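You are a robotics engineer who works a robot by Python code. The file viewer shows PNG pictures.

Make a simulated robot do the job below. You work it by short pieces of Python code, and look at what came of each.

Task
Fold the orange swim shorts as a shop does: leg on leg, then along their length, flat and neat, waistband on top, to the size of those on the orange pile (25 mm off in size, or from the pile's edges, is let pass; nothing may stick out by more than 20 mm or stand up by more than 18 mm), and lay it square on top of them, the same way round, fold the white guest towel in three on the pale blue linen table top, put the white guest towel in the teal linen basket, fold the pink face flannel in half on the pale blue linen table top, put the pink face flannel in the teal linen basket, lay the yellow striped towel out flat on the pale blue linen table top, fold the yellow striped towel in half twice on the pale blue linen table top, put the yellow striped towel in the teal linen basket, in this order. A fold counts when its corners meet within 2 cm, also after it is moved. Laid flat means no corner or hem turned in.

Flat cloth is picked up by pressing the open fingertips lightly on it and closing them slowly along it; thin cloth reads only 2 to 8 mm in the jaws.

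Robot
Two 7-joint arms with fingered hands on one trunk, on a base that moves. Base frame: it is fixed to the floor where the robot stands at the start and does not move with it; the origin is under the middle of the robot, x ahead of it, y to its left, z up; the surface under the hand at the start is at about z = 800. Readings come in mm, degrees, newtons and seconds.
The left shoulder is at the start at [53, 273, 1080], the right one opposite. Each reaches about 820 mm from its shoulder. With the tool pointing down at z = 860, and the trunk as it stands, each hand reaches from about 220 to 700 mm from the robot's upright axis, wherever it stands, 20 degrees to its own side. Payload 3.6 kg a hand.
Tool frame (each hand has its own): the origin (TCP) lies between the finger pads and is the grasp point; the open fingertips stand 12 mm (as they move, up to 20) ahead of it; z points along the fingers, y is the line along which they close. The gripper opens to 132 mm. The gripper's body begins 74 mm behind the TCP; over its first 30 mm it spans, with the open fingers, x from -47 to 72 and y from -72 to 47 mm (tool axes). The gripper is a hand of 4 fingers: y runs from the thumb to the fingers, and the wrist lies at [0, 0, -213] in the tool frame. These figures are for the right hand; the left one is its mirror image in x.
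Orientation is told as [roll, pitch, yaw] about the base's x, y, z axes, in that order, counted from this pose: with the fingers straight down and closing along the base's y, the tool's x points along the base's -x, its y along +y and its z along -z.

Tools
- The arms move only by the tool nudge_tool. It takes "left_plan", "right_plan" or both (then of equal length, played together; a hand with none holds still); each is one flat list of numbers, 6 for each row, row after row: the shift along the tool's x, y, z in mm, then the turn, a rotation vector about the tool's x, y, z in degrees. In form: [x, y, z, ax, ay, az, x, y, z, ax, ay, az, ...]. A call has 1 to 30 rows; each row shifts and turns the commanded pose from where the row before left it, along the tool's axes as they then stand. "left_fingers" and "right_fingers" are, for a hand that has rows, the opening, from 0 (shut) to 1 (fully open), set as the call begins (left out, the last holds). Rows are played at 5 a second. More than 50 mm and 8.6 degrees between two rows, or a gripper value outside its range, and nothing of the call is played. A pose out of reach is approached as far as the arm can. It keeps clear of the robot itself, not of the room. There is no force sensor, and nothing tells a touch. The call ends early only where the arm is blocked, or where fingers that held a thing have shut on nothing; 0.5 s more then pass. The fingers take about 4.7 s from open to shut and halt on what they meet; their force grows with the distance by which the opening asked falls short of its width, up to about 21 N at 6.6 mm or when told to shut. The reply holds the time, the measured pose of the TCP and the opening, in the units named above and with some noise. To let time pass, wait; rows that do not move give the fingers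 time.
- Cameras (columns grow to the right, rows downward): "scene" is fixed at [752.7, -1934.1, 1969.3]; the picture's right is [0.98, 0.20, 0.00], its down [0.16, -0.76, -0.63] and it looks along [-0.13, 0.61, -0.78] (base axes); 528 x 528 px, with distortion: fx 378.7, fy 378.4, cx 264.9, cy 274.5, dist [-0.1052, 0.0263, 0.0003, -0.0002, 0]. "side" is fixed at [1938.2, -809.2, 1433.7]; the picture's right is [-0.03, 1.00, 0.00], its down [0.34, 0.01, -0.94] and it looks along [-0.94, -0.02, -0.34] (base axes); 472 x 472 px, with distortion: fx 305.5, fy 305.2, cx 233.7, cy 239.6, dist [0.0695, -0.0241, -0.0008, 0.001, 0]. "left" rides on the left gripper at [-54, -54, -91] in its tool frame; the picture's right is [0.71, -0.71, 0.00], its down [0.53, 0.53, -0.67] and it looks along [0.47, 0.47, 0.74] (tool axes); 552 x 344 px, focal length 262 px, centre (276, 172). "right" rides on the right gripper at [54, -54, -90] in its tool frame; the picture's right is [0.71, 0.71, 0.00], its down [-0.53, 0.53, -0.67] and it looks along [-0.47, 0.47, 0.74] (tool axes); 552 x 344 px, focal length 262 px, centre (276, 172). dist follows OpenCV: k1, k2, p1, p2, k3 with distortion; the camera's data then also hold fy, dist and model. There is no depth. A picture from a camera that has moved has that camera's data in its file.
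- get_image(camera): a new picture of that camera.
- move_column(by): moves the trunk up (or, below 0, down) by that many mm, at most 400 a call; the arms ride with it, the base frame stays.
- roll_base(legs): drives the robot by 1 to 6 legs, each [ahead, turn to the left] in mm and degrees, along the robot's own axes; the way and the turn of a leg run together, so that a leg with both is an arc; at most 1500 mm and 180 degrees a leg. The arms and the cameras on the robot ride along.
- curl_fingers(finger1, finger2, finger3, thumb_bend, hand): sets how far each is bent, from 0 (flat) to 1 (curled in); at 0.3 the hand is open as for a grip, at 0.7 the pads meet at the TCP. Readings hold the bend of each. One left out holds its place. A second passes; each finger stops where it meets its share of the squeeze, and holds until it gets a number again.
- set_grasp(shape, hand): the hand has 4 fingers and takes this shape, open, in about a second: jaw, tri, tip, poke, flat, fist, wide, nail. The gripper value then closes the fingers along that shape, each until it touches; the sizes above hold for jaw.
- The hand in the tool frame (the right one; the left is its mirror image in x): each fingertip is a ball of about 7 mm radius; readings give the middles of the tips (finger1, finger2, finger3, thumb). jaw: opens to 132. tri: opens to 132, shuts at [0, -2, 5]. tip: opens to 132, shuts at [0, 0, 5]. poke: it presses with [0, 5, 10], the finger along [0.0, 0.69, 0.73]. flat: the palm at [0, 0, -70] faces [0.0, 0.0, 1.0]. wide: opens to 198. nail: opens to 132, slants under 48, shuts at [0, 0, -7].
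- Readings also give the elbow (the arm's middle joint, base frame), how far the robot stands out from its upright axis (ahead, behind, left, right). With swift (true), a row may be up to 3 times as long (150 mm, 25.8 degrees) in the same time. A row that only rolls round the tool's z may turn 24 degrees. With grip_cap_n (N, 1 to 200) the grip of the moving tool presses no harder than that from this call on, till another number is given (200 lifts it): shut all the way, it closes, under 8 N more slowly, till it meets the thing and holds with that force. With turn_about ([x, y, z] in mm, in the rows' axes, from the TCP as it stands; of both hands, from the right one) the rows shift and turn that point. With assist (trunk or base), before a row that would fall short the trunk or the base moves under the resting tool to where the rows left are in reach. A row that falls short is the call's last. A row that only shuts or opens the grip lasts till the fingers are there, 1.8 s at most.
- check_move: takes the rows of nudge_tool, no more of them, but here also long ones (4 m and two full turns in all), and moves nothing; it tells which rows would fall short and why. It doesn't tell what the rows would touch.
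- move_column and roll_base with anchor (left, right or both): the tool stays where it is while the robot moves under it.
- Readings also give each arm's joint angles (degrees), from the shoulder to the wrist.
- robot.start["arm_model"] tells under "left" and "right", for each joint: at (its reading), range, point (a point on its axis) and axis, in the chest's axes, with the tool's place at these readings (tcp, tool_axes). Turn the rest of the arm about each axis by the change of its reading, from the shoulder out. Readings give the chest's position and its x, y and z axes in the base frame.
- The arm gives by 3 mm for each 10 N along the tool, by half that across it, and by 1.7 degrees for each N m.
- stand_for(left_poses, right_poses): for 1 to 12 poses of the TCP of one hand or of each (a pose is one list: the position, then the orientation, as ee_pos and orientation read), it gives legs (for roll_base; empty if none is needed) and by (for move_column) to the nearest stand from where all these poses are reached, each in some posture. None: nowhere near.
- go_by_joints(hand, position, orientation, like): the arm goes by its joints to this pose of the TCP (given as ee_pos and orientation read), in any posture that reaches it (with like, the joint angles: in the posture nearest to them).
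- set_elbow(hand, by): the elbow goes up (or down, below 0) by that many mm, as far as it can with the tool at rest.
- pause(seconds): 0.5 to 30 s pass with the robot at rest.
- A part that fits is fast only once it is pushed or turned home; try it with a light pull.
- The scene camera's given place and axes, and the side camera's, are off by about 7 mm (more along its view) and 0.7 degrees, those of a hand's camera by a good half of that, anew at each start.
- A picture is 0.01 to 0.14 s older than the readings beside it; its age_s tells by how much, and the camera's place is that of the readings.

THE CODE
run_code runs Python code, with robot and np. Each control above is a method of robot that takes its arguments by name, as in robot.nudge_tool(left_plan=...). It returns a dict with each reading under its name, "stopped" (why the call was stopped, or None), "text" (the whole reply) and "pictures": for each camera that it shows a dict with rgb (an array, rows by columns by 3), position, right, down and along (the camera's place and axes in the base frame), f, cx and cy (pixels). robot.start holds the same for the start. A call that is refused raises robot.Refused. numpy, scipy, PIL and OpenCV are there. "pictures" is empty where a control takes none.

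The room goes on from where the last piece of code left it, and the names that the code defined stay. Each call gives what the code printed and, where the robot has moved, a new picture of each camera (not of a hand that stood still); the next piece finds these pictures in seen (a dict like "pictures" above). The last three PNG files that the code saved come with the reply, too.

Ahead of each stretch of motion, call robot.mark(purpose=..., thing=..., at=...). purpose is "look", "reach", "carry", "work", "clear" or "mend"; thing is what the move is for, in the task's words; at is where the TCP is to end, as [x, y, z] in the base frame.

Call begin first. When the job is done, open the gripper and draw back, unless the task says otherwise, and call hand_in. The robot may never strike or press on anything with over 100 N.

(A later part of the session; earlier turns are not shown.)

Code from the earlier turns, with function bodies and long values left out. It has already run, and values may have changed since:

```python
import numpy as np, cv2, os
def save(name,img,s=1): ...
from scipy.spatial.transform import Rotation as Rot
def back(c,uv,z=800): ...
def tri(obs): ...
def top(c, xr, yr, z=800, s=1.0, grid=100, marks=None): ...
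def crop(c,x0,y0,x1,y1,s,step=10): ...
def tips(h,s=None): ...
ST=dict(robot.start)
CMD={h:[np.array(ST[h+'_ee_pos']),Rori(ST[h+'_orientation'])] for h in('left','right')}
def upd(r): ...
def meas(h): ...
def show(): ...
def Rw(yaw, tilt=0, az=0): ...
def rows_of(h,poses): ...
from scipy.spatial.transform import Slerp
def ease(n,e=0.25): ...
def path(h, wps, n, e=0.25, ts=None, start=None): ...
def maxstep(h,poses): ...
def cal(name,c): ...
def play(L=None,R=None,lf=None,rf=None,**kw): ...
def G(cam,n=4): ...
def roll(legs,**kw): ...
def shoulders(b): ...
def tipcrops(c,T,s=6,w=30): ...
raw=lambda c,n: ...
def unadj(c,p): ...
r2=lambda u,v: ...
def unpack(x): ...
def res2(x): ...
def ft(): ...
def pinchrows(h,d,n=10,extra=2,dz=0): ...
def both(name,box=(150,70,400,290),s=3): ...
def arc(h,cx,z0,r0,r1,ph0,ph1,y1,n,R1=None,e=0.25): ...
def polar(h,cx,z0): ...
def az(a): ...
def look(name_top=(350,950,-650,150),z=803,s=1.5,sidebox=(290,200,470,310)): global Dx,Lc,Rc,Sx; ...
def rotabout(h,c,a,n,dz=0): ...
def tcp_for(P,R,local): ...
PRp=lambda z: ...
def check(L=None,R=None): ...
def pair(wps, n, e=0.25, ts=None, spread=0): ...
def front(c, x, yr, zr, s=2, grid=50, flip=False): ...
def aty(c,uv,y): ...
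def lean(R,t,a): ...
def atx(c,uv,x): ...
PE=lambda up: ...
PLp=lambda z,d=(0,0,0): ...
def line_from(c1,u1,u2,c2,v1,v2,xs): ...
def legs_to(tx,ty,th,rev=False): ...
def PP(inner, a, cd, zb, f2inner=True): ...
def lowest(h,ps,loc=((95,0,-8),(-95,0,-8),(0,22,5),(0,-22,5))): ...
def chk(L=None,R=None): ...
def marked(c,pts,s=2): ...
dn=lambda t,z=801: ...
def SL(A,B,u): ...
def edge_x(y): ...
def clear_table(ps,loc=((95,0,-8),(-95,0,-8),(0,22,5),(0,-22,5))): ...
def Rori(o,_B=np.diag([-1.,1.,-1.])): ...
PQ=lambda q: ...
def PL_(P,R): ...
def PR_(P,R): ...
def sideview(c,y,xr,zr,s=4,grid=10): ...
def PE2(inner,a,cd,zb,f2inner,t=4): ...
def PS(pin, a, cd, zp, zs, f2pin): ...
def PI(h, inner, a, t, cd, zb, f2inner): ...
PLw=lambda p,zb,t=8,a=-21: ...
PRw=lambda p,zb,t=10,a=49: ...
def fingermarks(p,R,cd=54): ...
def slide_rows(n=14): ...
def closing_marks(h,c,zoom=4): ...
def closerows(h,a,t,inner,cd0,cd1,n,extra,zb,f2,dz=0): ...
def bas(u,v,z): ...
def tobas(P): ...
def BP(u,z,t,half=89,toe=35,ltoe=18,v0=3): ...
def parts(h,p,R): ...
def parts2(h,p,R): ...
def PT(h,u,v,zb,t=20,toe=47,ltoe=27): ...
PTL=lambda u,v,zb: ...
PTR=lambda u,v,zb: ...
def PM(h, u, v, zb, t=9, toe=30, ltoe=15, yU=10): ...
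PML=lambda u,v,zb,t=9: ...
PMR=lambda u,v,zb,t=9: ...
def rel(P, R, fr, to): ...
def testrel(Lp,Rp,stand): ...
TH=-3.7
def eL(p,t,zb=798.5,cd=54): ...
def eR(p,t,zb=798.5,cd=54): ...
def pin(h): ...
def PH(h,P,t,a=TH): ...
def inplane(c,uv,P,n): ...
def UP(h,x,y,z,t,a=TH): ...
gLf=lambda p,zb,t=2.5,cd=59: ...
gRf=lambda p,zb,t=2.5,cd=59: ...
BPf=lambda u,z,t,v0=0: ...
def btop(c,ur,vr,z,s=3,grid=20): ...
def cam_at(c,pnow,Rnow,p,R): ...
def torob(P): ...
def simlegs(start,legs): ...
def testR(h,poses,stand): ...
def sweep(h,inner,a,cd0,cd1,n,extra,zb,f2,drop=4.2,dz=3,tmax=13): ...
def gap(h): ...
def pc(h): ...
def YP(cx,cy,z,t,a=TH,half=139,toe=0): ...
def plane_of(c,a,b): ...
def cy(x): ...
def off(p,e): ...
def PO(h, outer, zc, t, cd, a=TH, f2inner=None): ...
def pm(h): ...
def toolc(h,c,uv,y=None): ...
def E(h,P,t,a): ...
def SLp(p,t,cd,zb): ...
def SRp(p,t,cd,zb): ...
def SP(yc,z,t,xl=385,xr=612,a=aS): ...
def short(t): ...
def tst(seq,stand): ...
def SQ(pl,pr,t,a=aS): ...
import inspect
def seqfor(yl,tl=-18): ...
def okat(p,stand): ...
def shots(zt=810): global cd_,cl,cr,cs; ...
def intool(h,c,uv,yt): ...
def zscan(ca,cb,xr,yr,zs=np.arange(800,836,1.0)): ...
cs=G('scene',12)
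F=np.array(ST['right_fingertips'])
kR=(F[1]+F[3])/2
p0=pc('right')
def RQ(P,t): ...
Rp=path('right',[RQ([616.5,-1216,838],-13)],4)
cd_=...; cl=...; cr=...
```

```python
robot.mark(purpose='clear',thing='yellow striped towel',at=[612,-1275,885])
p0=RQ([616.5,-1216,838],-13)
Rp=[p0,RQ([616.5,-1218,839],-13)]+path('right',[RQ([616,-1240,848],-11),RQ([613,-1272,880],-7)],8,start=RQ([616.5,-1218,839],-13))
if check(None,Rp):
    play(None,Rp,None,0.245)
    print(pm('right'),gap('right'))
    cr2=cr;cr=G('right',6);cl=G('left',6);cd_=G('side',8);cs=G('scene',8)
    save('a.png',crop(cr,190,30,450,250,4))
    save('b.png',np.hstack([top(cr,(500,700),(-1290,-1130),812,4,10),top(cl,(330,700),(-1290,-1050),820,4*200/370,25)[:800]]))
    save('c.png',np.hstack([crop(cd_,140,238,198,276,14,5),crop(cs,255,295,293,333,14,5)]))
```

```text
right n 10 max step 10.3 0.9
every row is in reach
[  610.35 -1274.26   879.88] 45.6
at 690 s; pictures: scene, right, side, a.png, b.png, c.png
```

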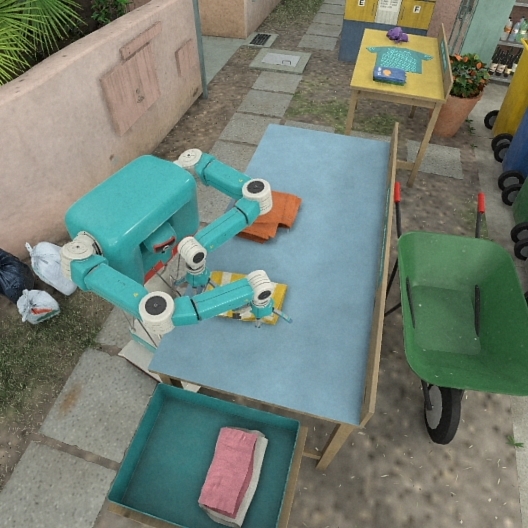

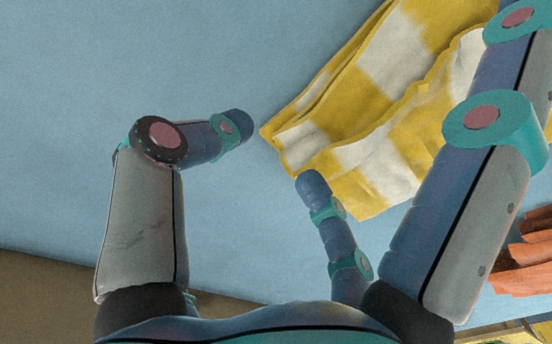

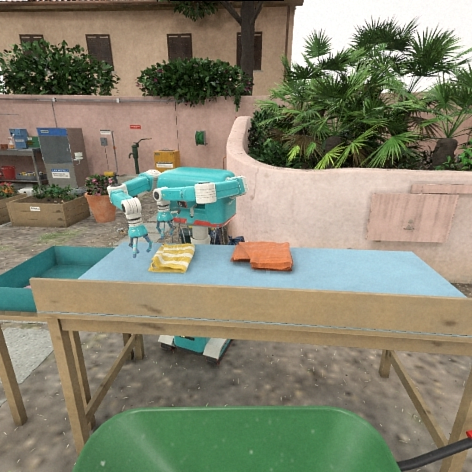

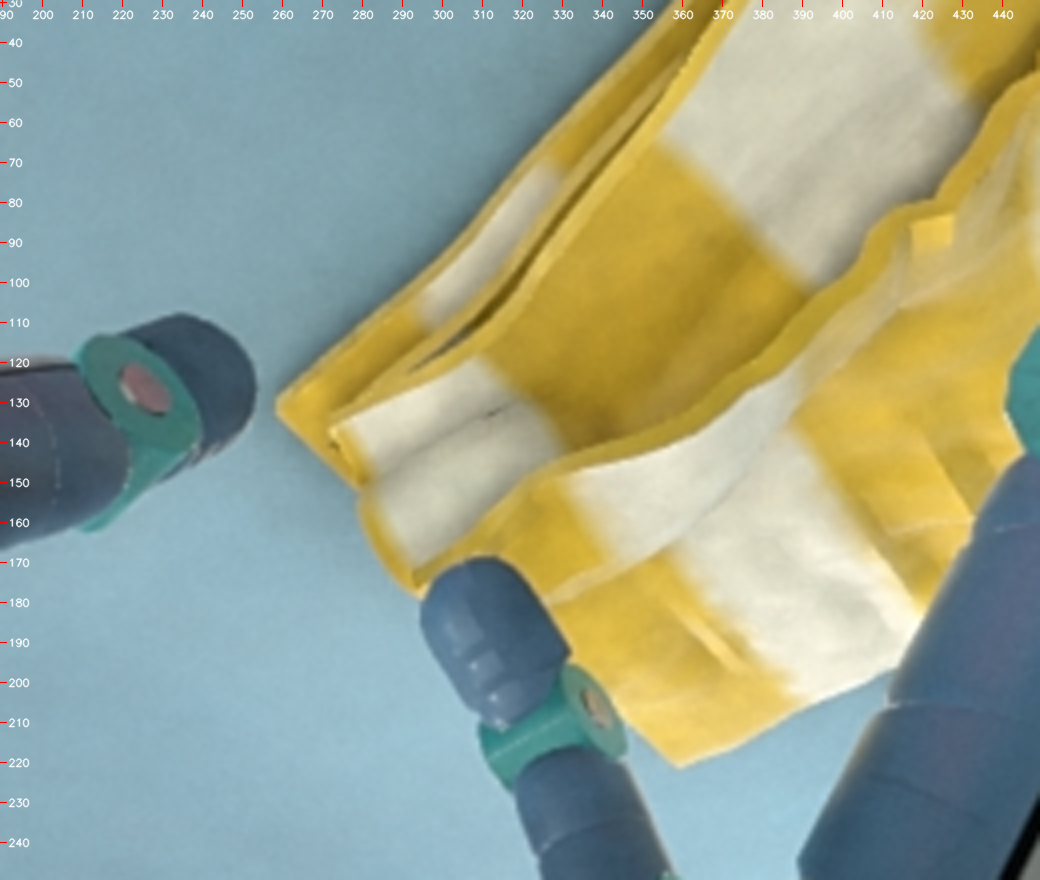

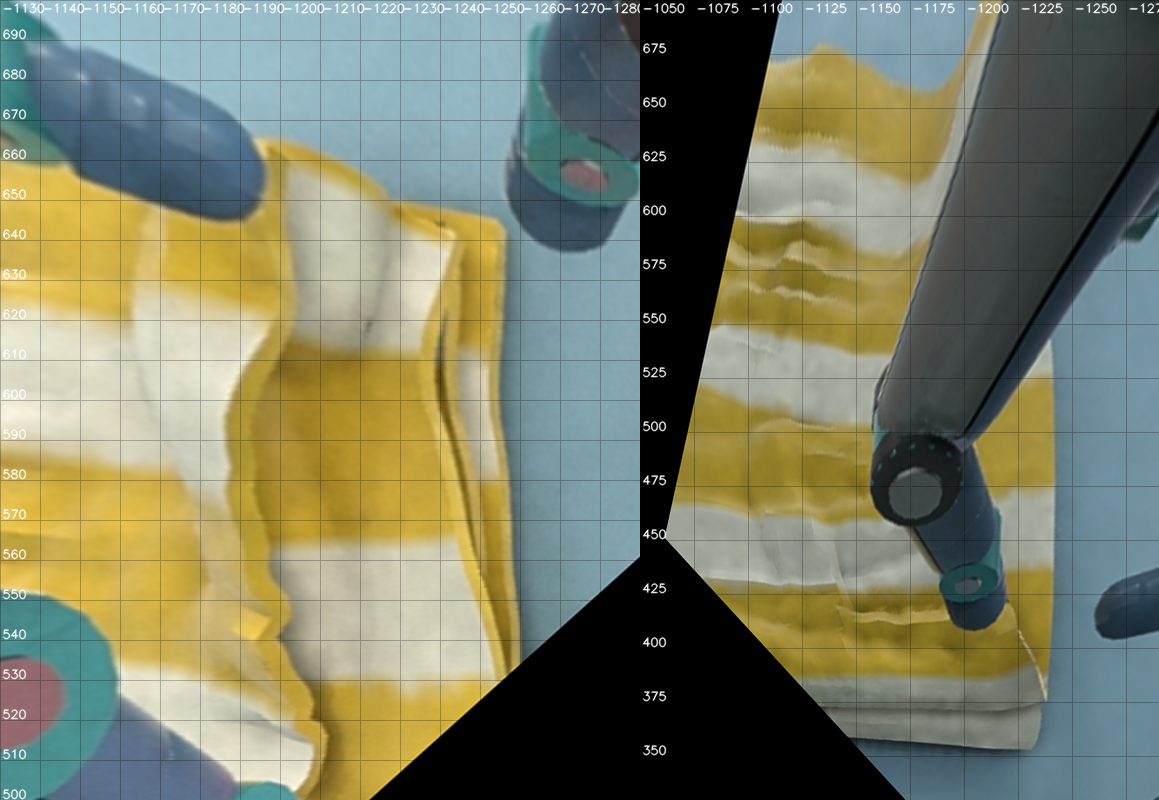

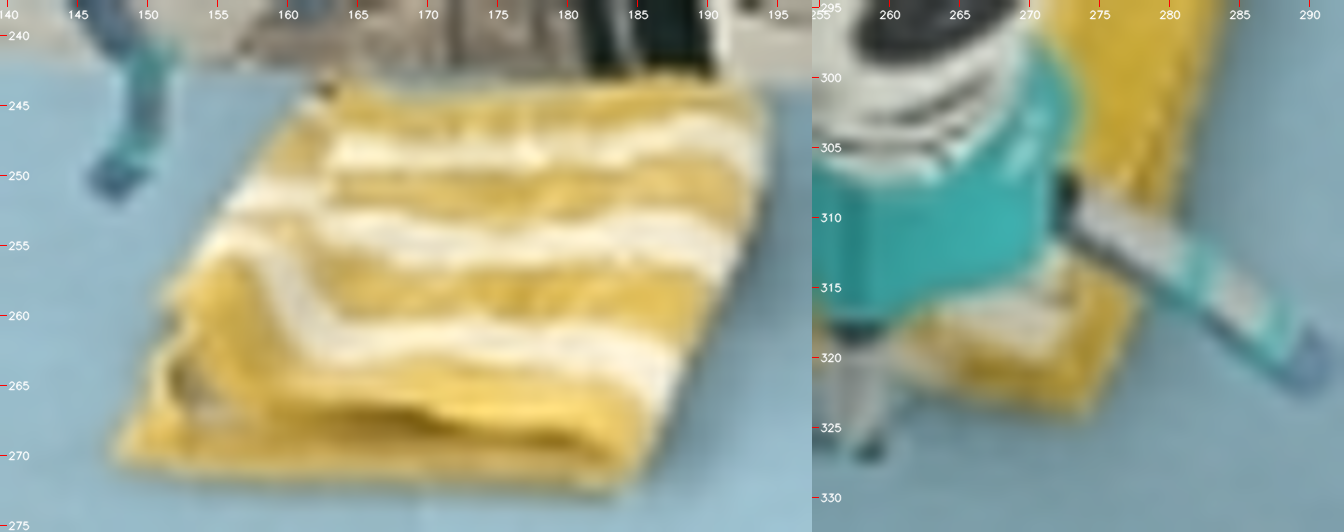

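```python
print({k:ST[k] for k in ST if 'allow' in k})
r=robot.check_move(left_plan=[0,0,0,0,0,0],right_plan=[0,0,0,0,0,0]);print(r['text'])
save('a.png',top(cs,(320,720),(-1300,-1000),815,2.4,25))
save('b.png',top(cl,(320,720),(-1300,-1000),815,2.4,25))
print(ST['left_joint angles'],ST['right_joint angles'])
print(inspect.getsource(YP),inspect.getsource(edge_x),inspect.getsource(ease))
```

```text
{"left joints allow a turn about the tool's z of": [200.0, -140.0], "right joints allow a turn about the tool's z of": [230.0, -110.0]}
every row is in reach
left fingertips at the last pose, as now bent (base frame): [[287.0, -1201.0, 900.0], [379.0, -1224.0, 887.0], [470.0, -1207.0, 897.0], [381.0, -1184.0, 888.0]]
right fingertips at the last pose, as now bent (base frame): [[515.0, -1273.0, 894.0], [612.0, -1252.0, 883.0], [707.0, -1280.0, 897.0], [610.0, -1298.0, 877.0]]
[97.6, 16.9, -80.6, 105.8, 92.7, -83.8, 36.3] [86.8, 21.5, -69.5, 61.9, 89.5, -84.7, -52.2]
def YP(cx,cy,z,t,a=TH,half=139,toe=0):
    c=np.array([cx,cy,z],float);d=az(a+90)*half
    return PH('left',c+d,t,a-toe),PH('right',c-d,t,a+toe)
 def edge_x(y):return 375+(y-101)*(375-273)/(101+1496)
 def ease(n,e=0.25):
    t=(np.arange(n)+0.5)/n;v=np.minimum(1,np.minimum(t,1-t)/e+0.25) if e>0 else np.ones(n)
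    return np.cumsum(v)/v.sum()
at 690 s; pictures: scene, side, a.png, b.png
```

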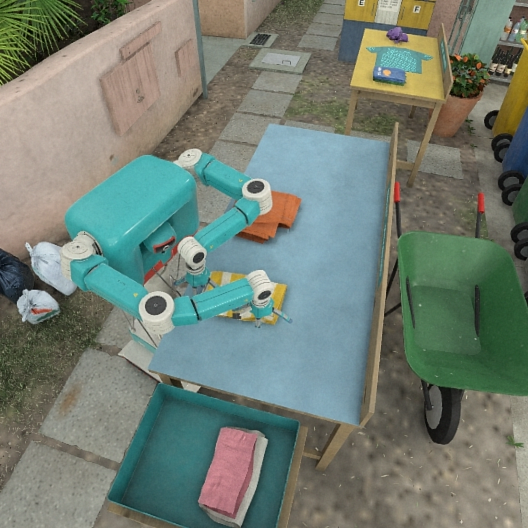

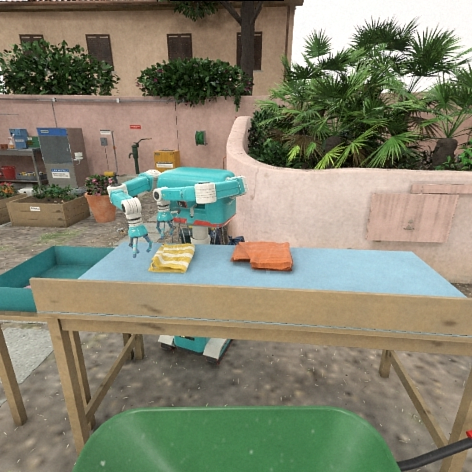

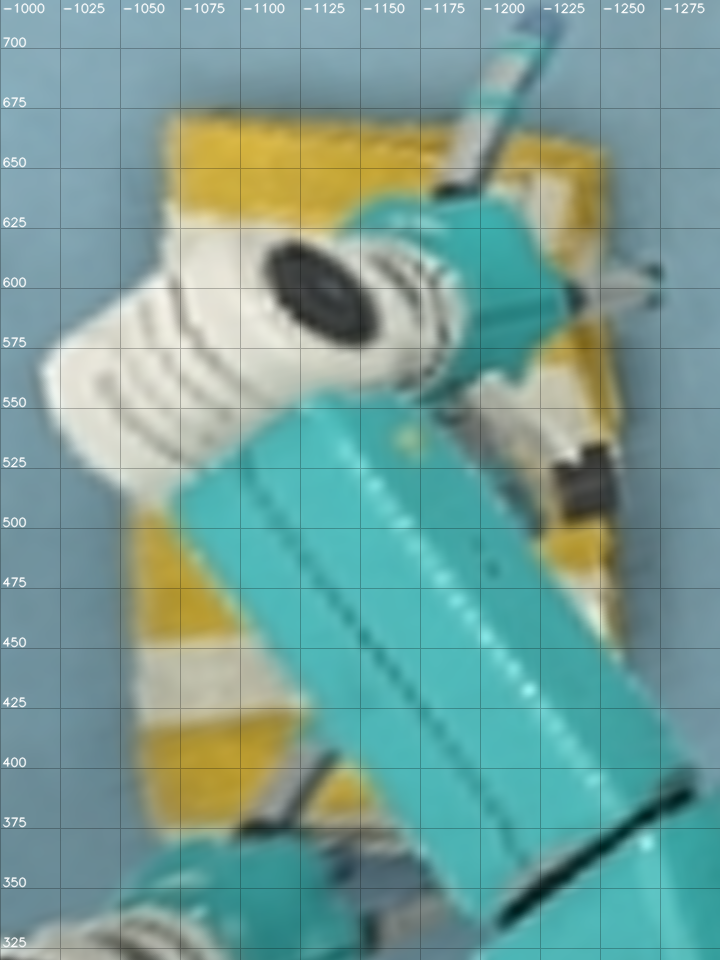

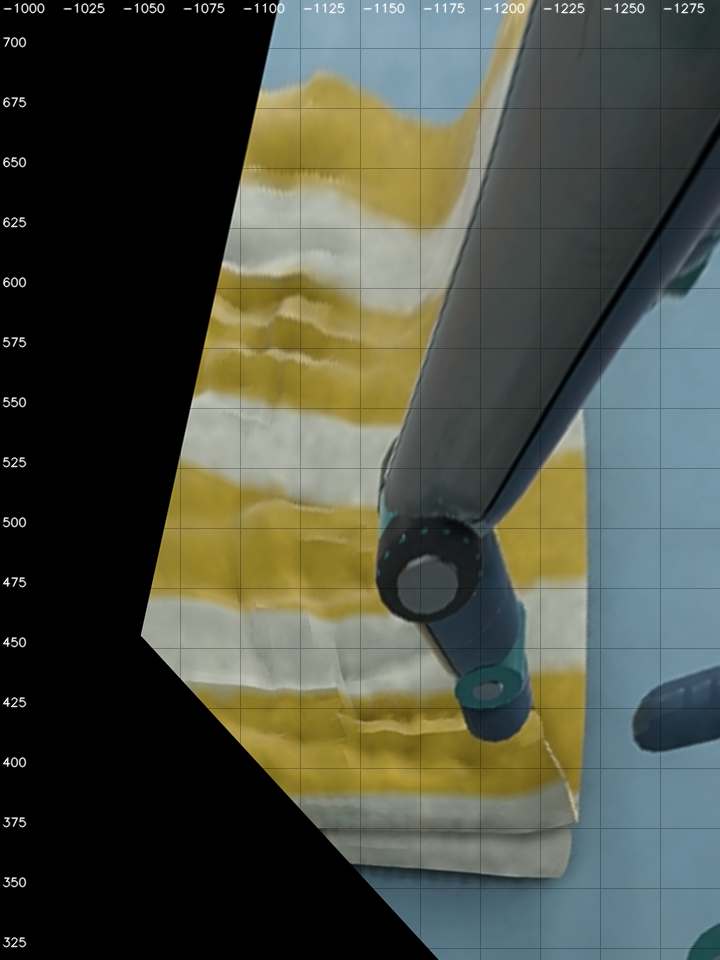

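```python
def pressP(h,xy,zc,t=22,cd=42,a=TH):return PO(h,xy,zc,t,cd,a)
L0=np.array([608,-1110.]);R0=np.array([398,-1195.]);c0=np.array([512,-1155.]);c1=np.array([565,-1150.])
def tw(u,p,ang=90):
    a=np.radians(ang*u);Q=np.array([[np.cos(a),-np.sin(a)],[np.sin(a),np.cos(a)]]);return c0+(c1-c0)*u+Q@(p-c0)
def swap_poses(n=22,zend=862):
    pL=CMD['left'][0];pR=CMD['right'][0];qL=pressP('left',L0,zend);qR=pressP('right',R0,zend,a=-15)
    m0=(pL+pR)/2;m1=(qL[0]+qR[0])/2;d0=(pL-pR)[:2]/2;d1=(qL[0]-qR[0])[:2]/2
    f0=np.arctan2(d0[1],d0[0]);f1=np.arctan2(d1[1],d1[0]);r0=np.linalg.norm(d0);r1=np.linalg.norm(d1)
    sL=Slerp([0,1],Rot.from_matrix([CMD['left'][1],qL[1]]));sR=Slerp([0,1],Rot.from_matrix([CMD['right'][1],qR[1]]))
    L=[];R_=[]
    for u in np.clip(ease(n,0.2),0,1):
        m=m0+(m1-m0)*u;f=f0+(f1-f0)*u;r=r0+(r1-r0)*u+8*np.sin(np.pi*u);d=np.array([np.cos(f),np.sin(f),0])*r
        a=m+d;b=m-d;w=u**3
        a[2]=pL[2]+(qL[0][2]-pL[2])*w;b[2]=pR[2]+(qR[0][2]-pR[2])*w
        L.append((a,sL(u).as_matrix()));R_.append((b,sR(u).as_matrix()))
    return L,R_
Ls,Rs=swap_poses(18)
print(check(Ls,Rs))
Ld=path('left',[pressP('left',L0,820)],5,start=Ls[-1]);Rd=path('right',[pressP('right',R0,820,a=-15)],5,start=Rs[-1])
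us=np.clip(ease(20,0.2),0,1)
Lt=[pressP('left',tw(u,L0),820) for u in us];Rt=[pressP('right',tw(u,R0),820,a=-15+u*(15+TH)) for u in us]
print(check(Ls+Ld+Lt,Rs+Rd+Rt),tw(1,L0),tw(1,R0))
```

```text
left n 18 max step 24.2 5.8
right n 18 max step 21.9 6.5
every row is in reach
True
left n 43 max step 24.2 5.8
right n 43 max step 21.9 6.5
every row is in reach
True [  520. -1054.] [  605. -1264.]
at 690 s; pictures: scene, side
```

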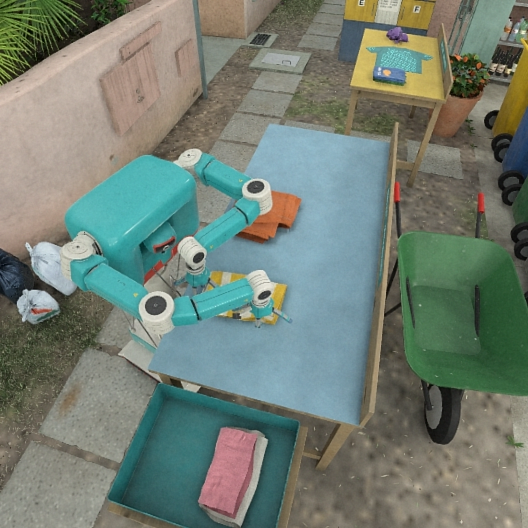

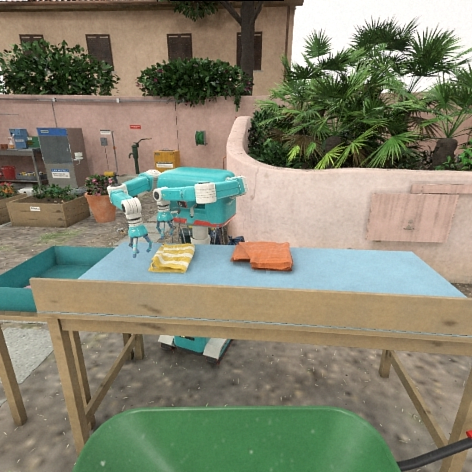

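```python
L0=np.array([606,-1103.])
robot.mark(purpose='mend',thing='yellow striped towel',at=[502,-1150,820])
Ls,Rs=swap_poses(18,850)
Ld=path('left',[pressP('left',L0,821,cd=40)],5,start=Ls[-1],e=0.4);Rd=path('right',[pressP('right',R0,819.5,cd=46,a=-15)],5,start=Rs[-1],e=0.4)
if check(Ls+Ld,Rs+Rd):
    play(Ls+Ld,Rs+Rd)
    print(tips('left',ST).round(1),tips('right',ST).round(1))
    cl=G('left');cr=G('right')
    save('c.png',np.vstack([cv2.resize(cl['rgb'],None,fx=1.6,fy=1.6),cv2.resize(cr['rgb'],None,fx=1.6,fy=1.6)]))
```

```text
left n 23 max step 24.1 5.8
right n 23 max step 22.1 6.5
every row is in reach
[[  626.3 -1012.2   841.3]
 [  606.  -1104.3   822.4]
 [  615.1 -1194.8   838. ]
 [  642.8 -1106.    837.6]] [[  436.8 -1107.7   841. ]
 [  437.3 -1207.2   834.9]
 [  387.3 -1293.    840.4]
 [  397.4 -1195.9   818.7]]
at 695 s; pictures: scene, right, left, side, c.png
```

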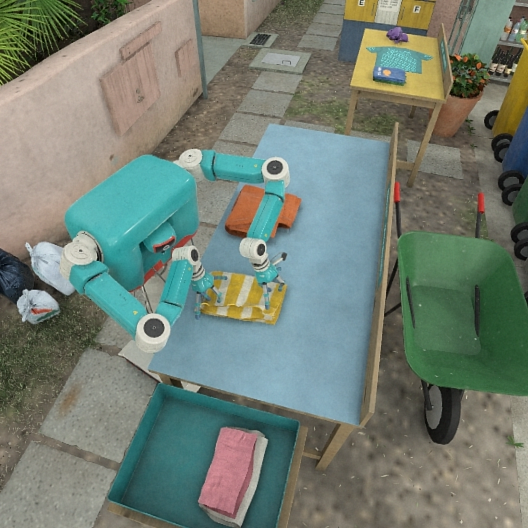

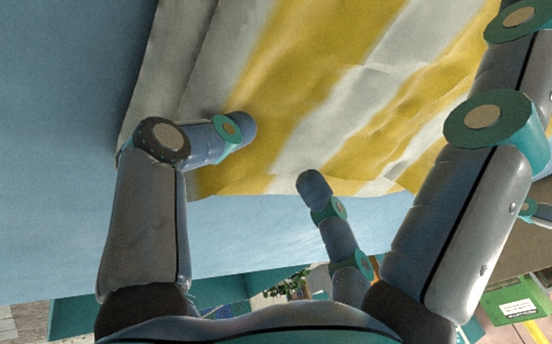

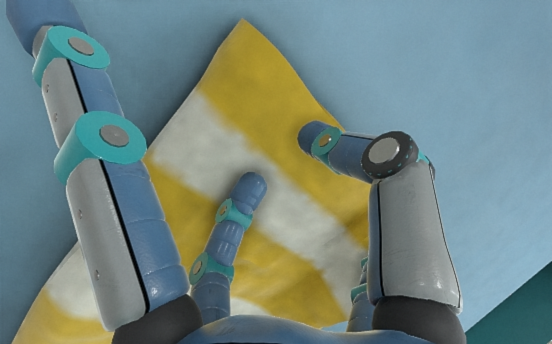

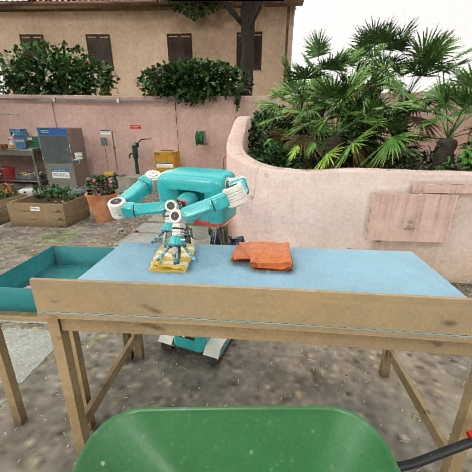

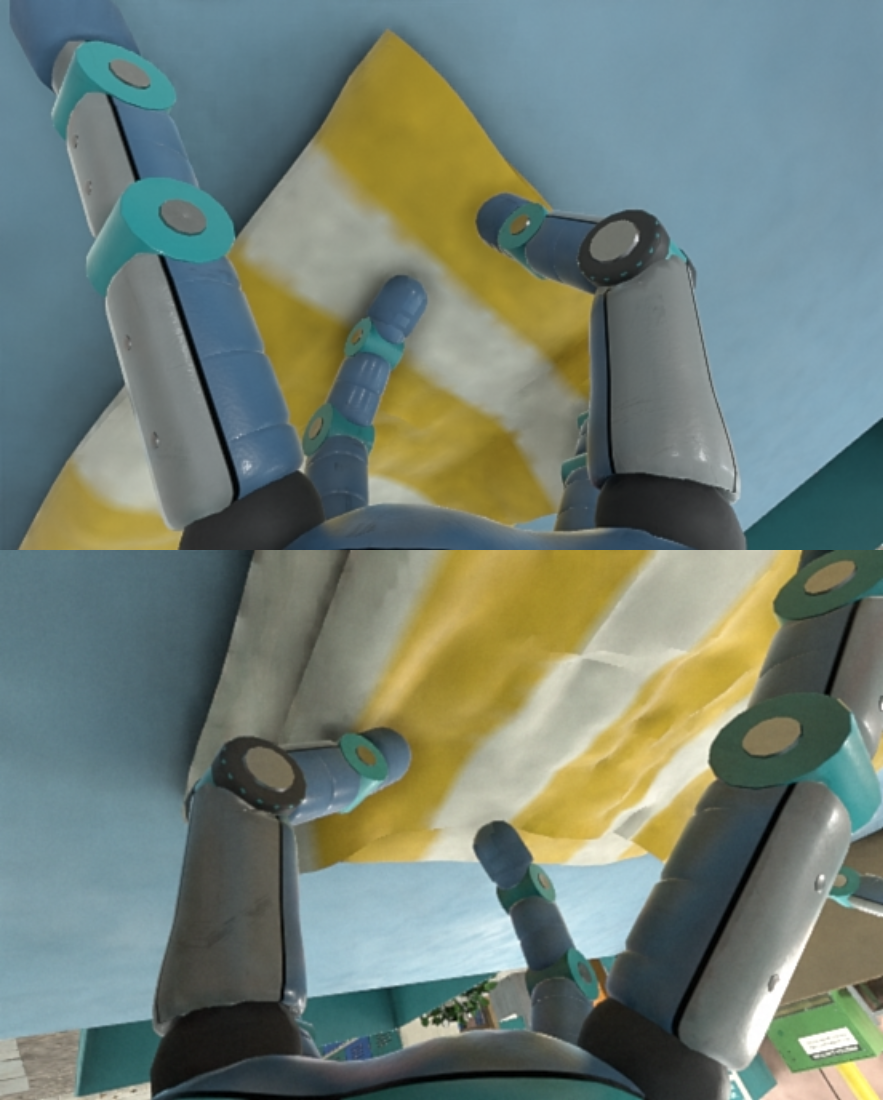

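```python
robot.mark(purpose='mend',thing='yellow striped towel',at=[562,-1155,820])
def TW(us):return [pressP('left',tw(u,L0),818.8,cd=40) for u in us],[pressP('right',tw(u,R0),819.3,cd=46,a=-15+u*(15+TH)) for u in us]
Lt,Rt=TW(np.r_[0,0.36*np.clip(ease(7,0.3),0,1)])
if check(Lt,Rt):
    play(Lt,Rt)
    print(tips('left',ST)[1].round(1),tips('right',ST)[3].round(1))
    cl=G('left');cr=G('right');cs=G('scene',6)
    save('a.png',top(cs,(300,760),(-1380,-940),815,2,50))
    save('c.png',np.vstack([cv2.resize(cl['rgb'],None,fx=1.6,fy=1.6),cv2.resize(cr['rgb'],None,fx=1.6,fy=1.6)]))
```

```text
left n 8 max step 8.9 0.0
right n 8 max step 13.6 0.7
every row is in reach
[  582.1 -1060.1   820.1] [  455.6 -1249.3   818.3]
at 697 s; pictures: scene, right, left, side, a.png, c.png
```

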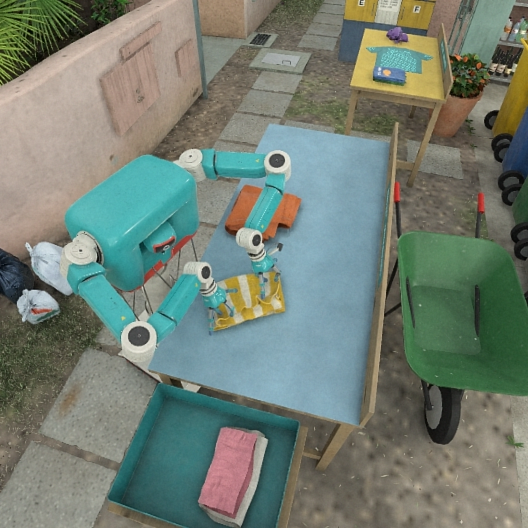

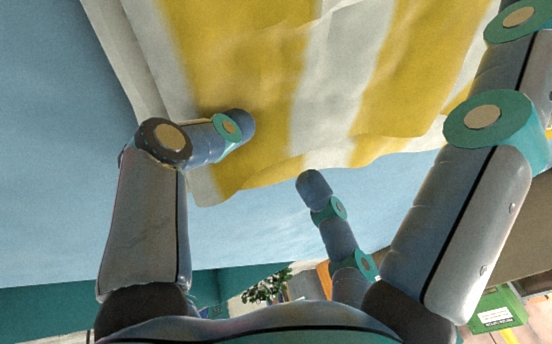

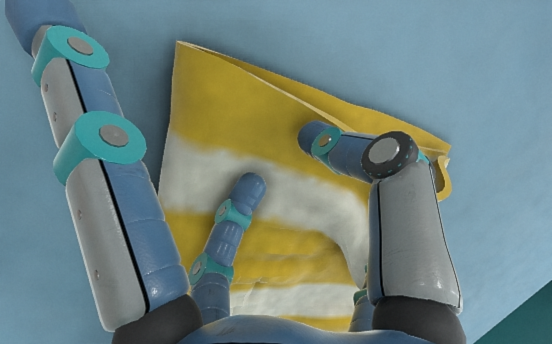

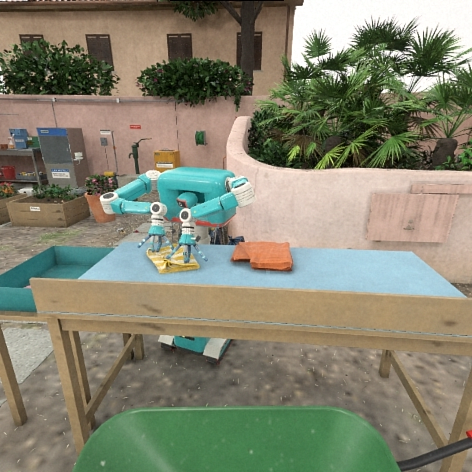

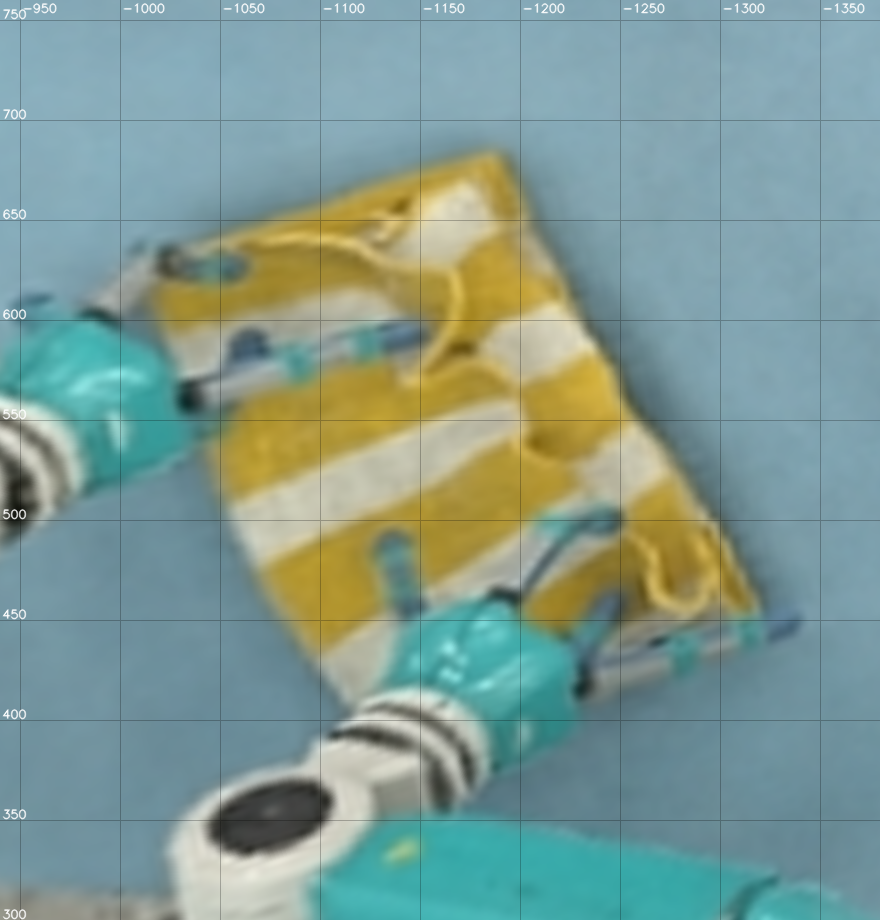

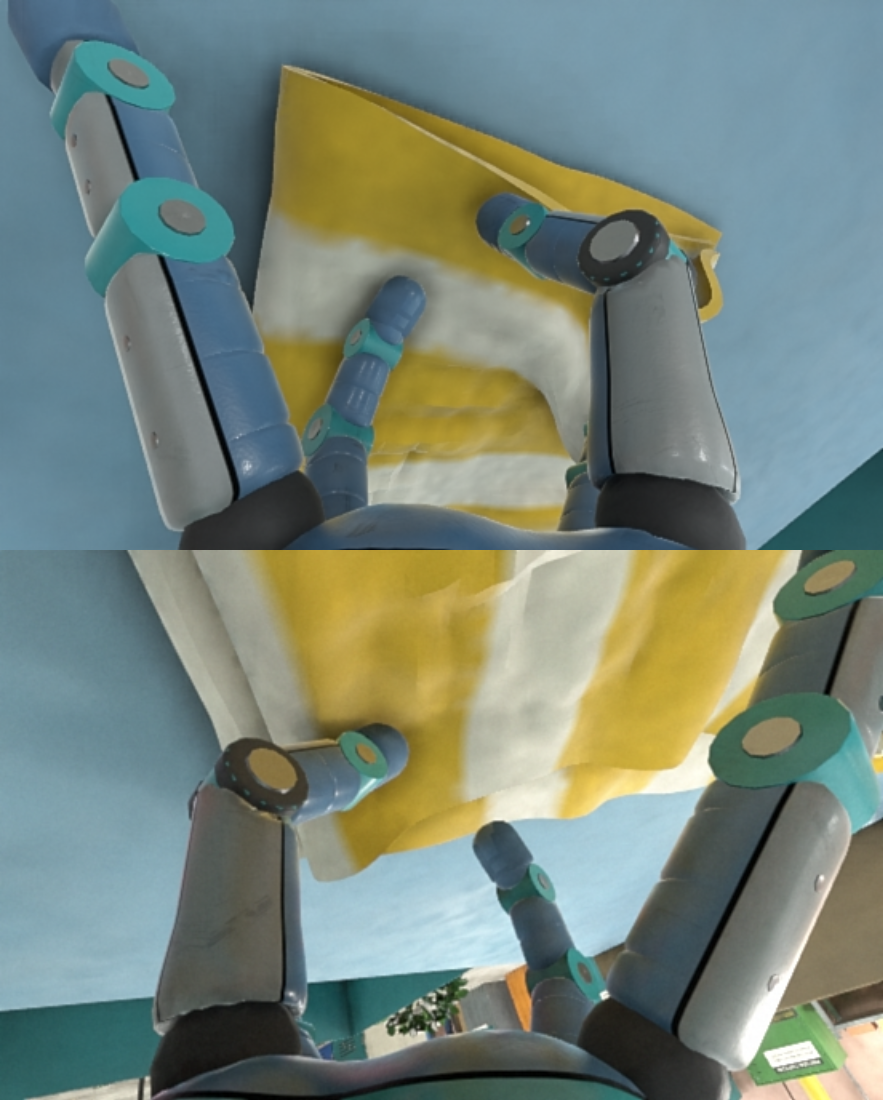

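```python
Lt,Rt=TW(0.36+0.63*np.clip(ease(12,0.25),0,1))
if check(Lt,Rt):
    play(Lt,Rt)
    print(tips('left',ST)[1].round(1),tips('right',ST)[3].round(1))
    cl=G('left');cr=G('right');cs=G('scene',8);cd_=G('side',8)
    save('a.png',np.hstack([top(cs,(400,760),(-1380,-940),815,2,50),crop(cd_,125,222,215,282,12)]))
    save('c.png',np.vstack([cv2.resize(cl['rgb'],None,fx=1.6,fy=1.6),cv2.resize(cr['rgb'],None,fx=1.6,fy=1.6)]))
```

```text
left n 12 max step 7.5 0.0
right n 12 max step 14.9 0.7
every row is in reach
[  514.  -1055.9   819.5] [  601.5 -1266.    818.3]
at 701 s; pictures: scene, right, left, side, a.png, c.png
```

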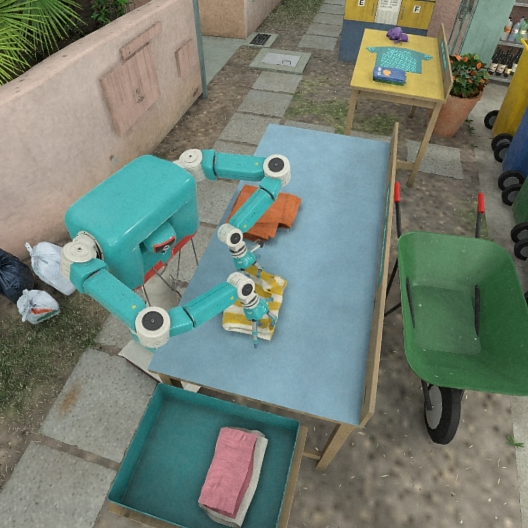

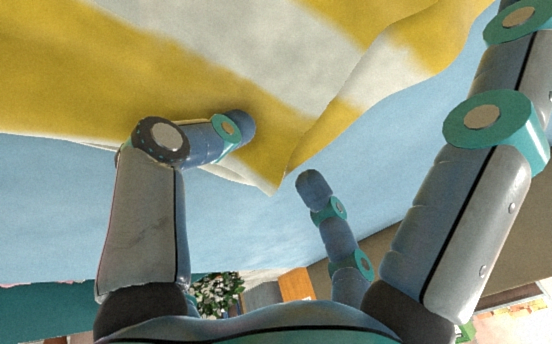

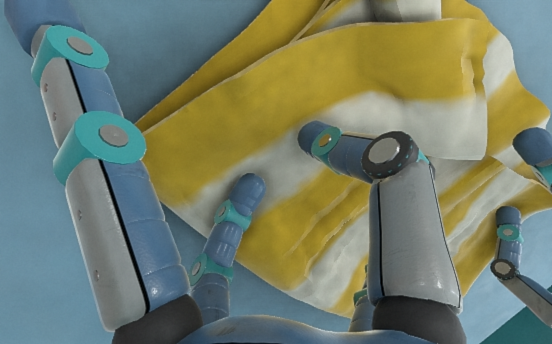

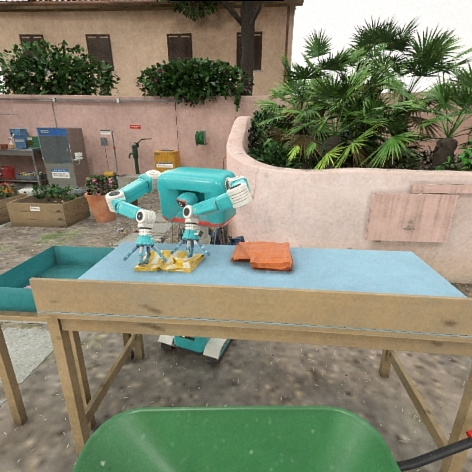

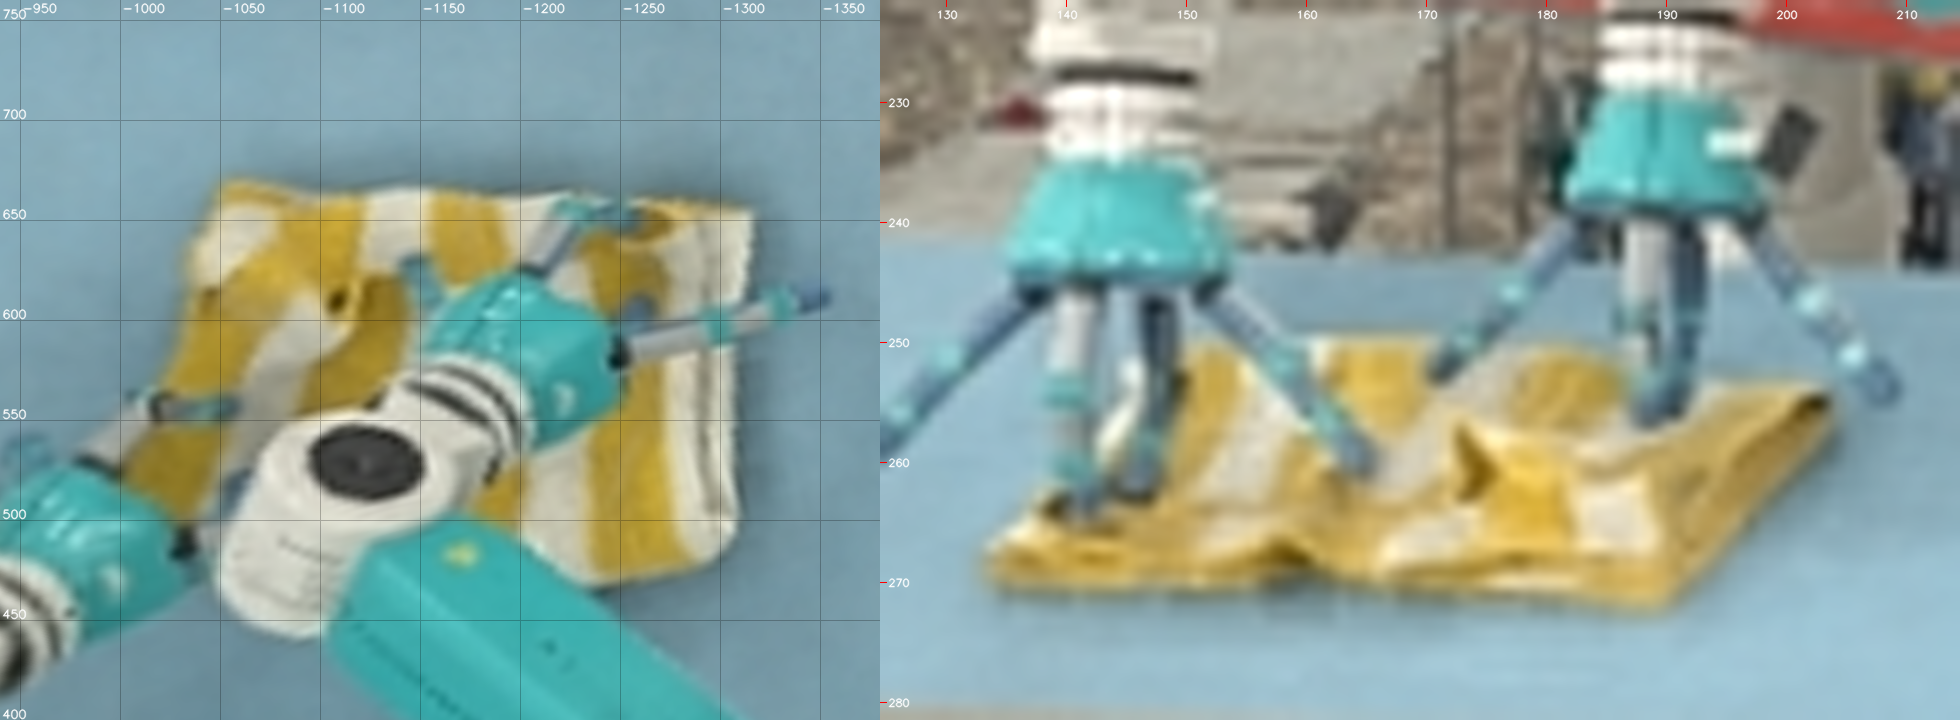

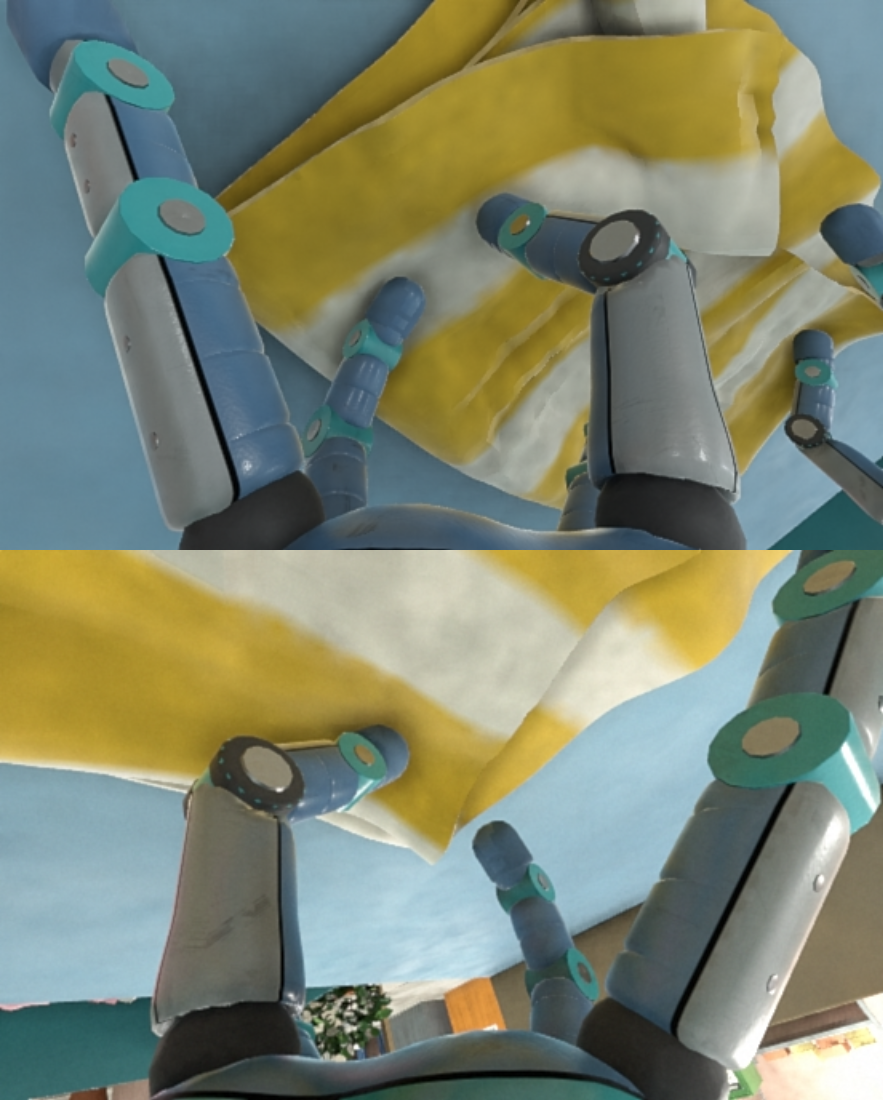

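```python
robot.mark(purpose='reach',thing='yellow striped towel',at=[630,-1175,830])
kL=np.array([0,0,5.5]);kR=np.array([0,0,5.5])
pl=pc('left');pr=pc('right')
Lp=path('left',[PH('left',pl+[0,0,25],20),PH('left',[570,-1062,885],10),PH('left',[615,-1065,890],3)],9)
Rp=path('right',[PH('right',pr+[0,0,22],20),PH('right',[614,-1272,875],10),PH('right',[612,-1285,885],3)],9)
if check(Lp,Rp):
    play(Lp,Rp)
    r=roll([[28,10]],anchor='both');print(r['stopped'],ST['robot x, y, heading'],ST['chest position'],pm('left'),pm('right'))
    cur=tuple(ST['robot x, y, heading'])
    cl=G('left',6);cr=G('right',6);cs=G('scene',8);cd_=G('side',8)
    save('a.png',np.hstack([top(cs,(400,760),(-1380,-940),815,2,50),crop(cd_,125,222,215,282,12)]))
    save('b.png',np.hstack([top(cl,(440,720),(-1200,-960),815,3,20),top(cr,(440,720),(-1360,-1120),815,3,20)]))
    save('c.png',np.vstack([cv2.resize(cl['rgb'],None,fx=1.6,fy=1.6),cv2.resize(cr['rgb'],None,fx=1.6,fy=1.6)]))
```

```text
left n 9 max step 18.0 3.1
right n 9 max step 12.4 2.8
every row is in reach
None [113.4, -1078.0, -10.8] [148.9, -1074.6, 1112.6] [  614.01 -1064.91   891.31] [  609.76 -1286.4    884.51]
at 706 s; pictures: scene, right, left, side, a.png, b.png, c.png
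```

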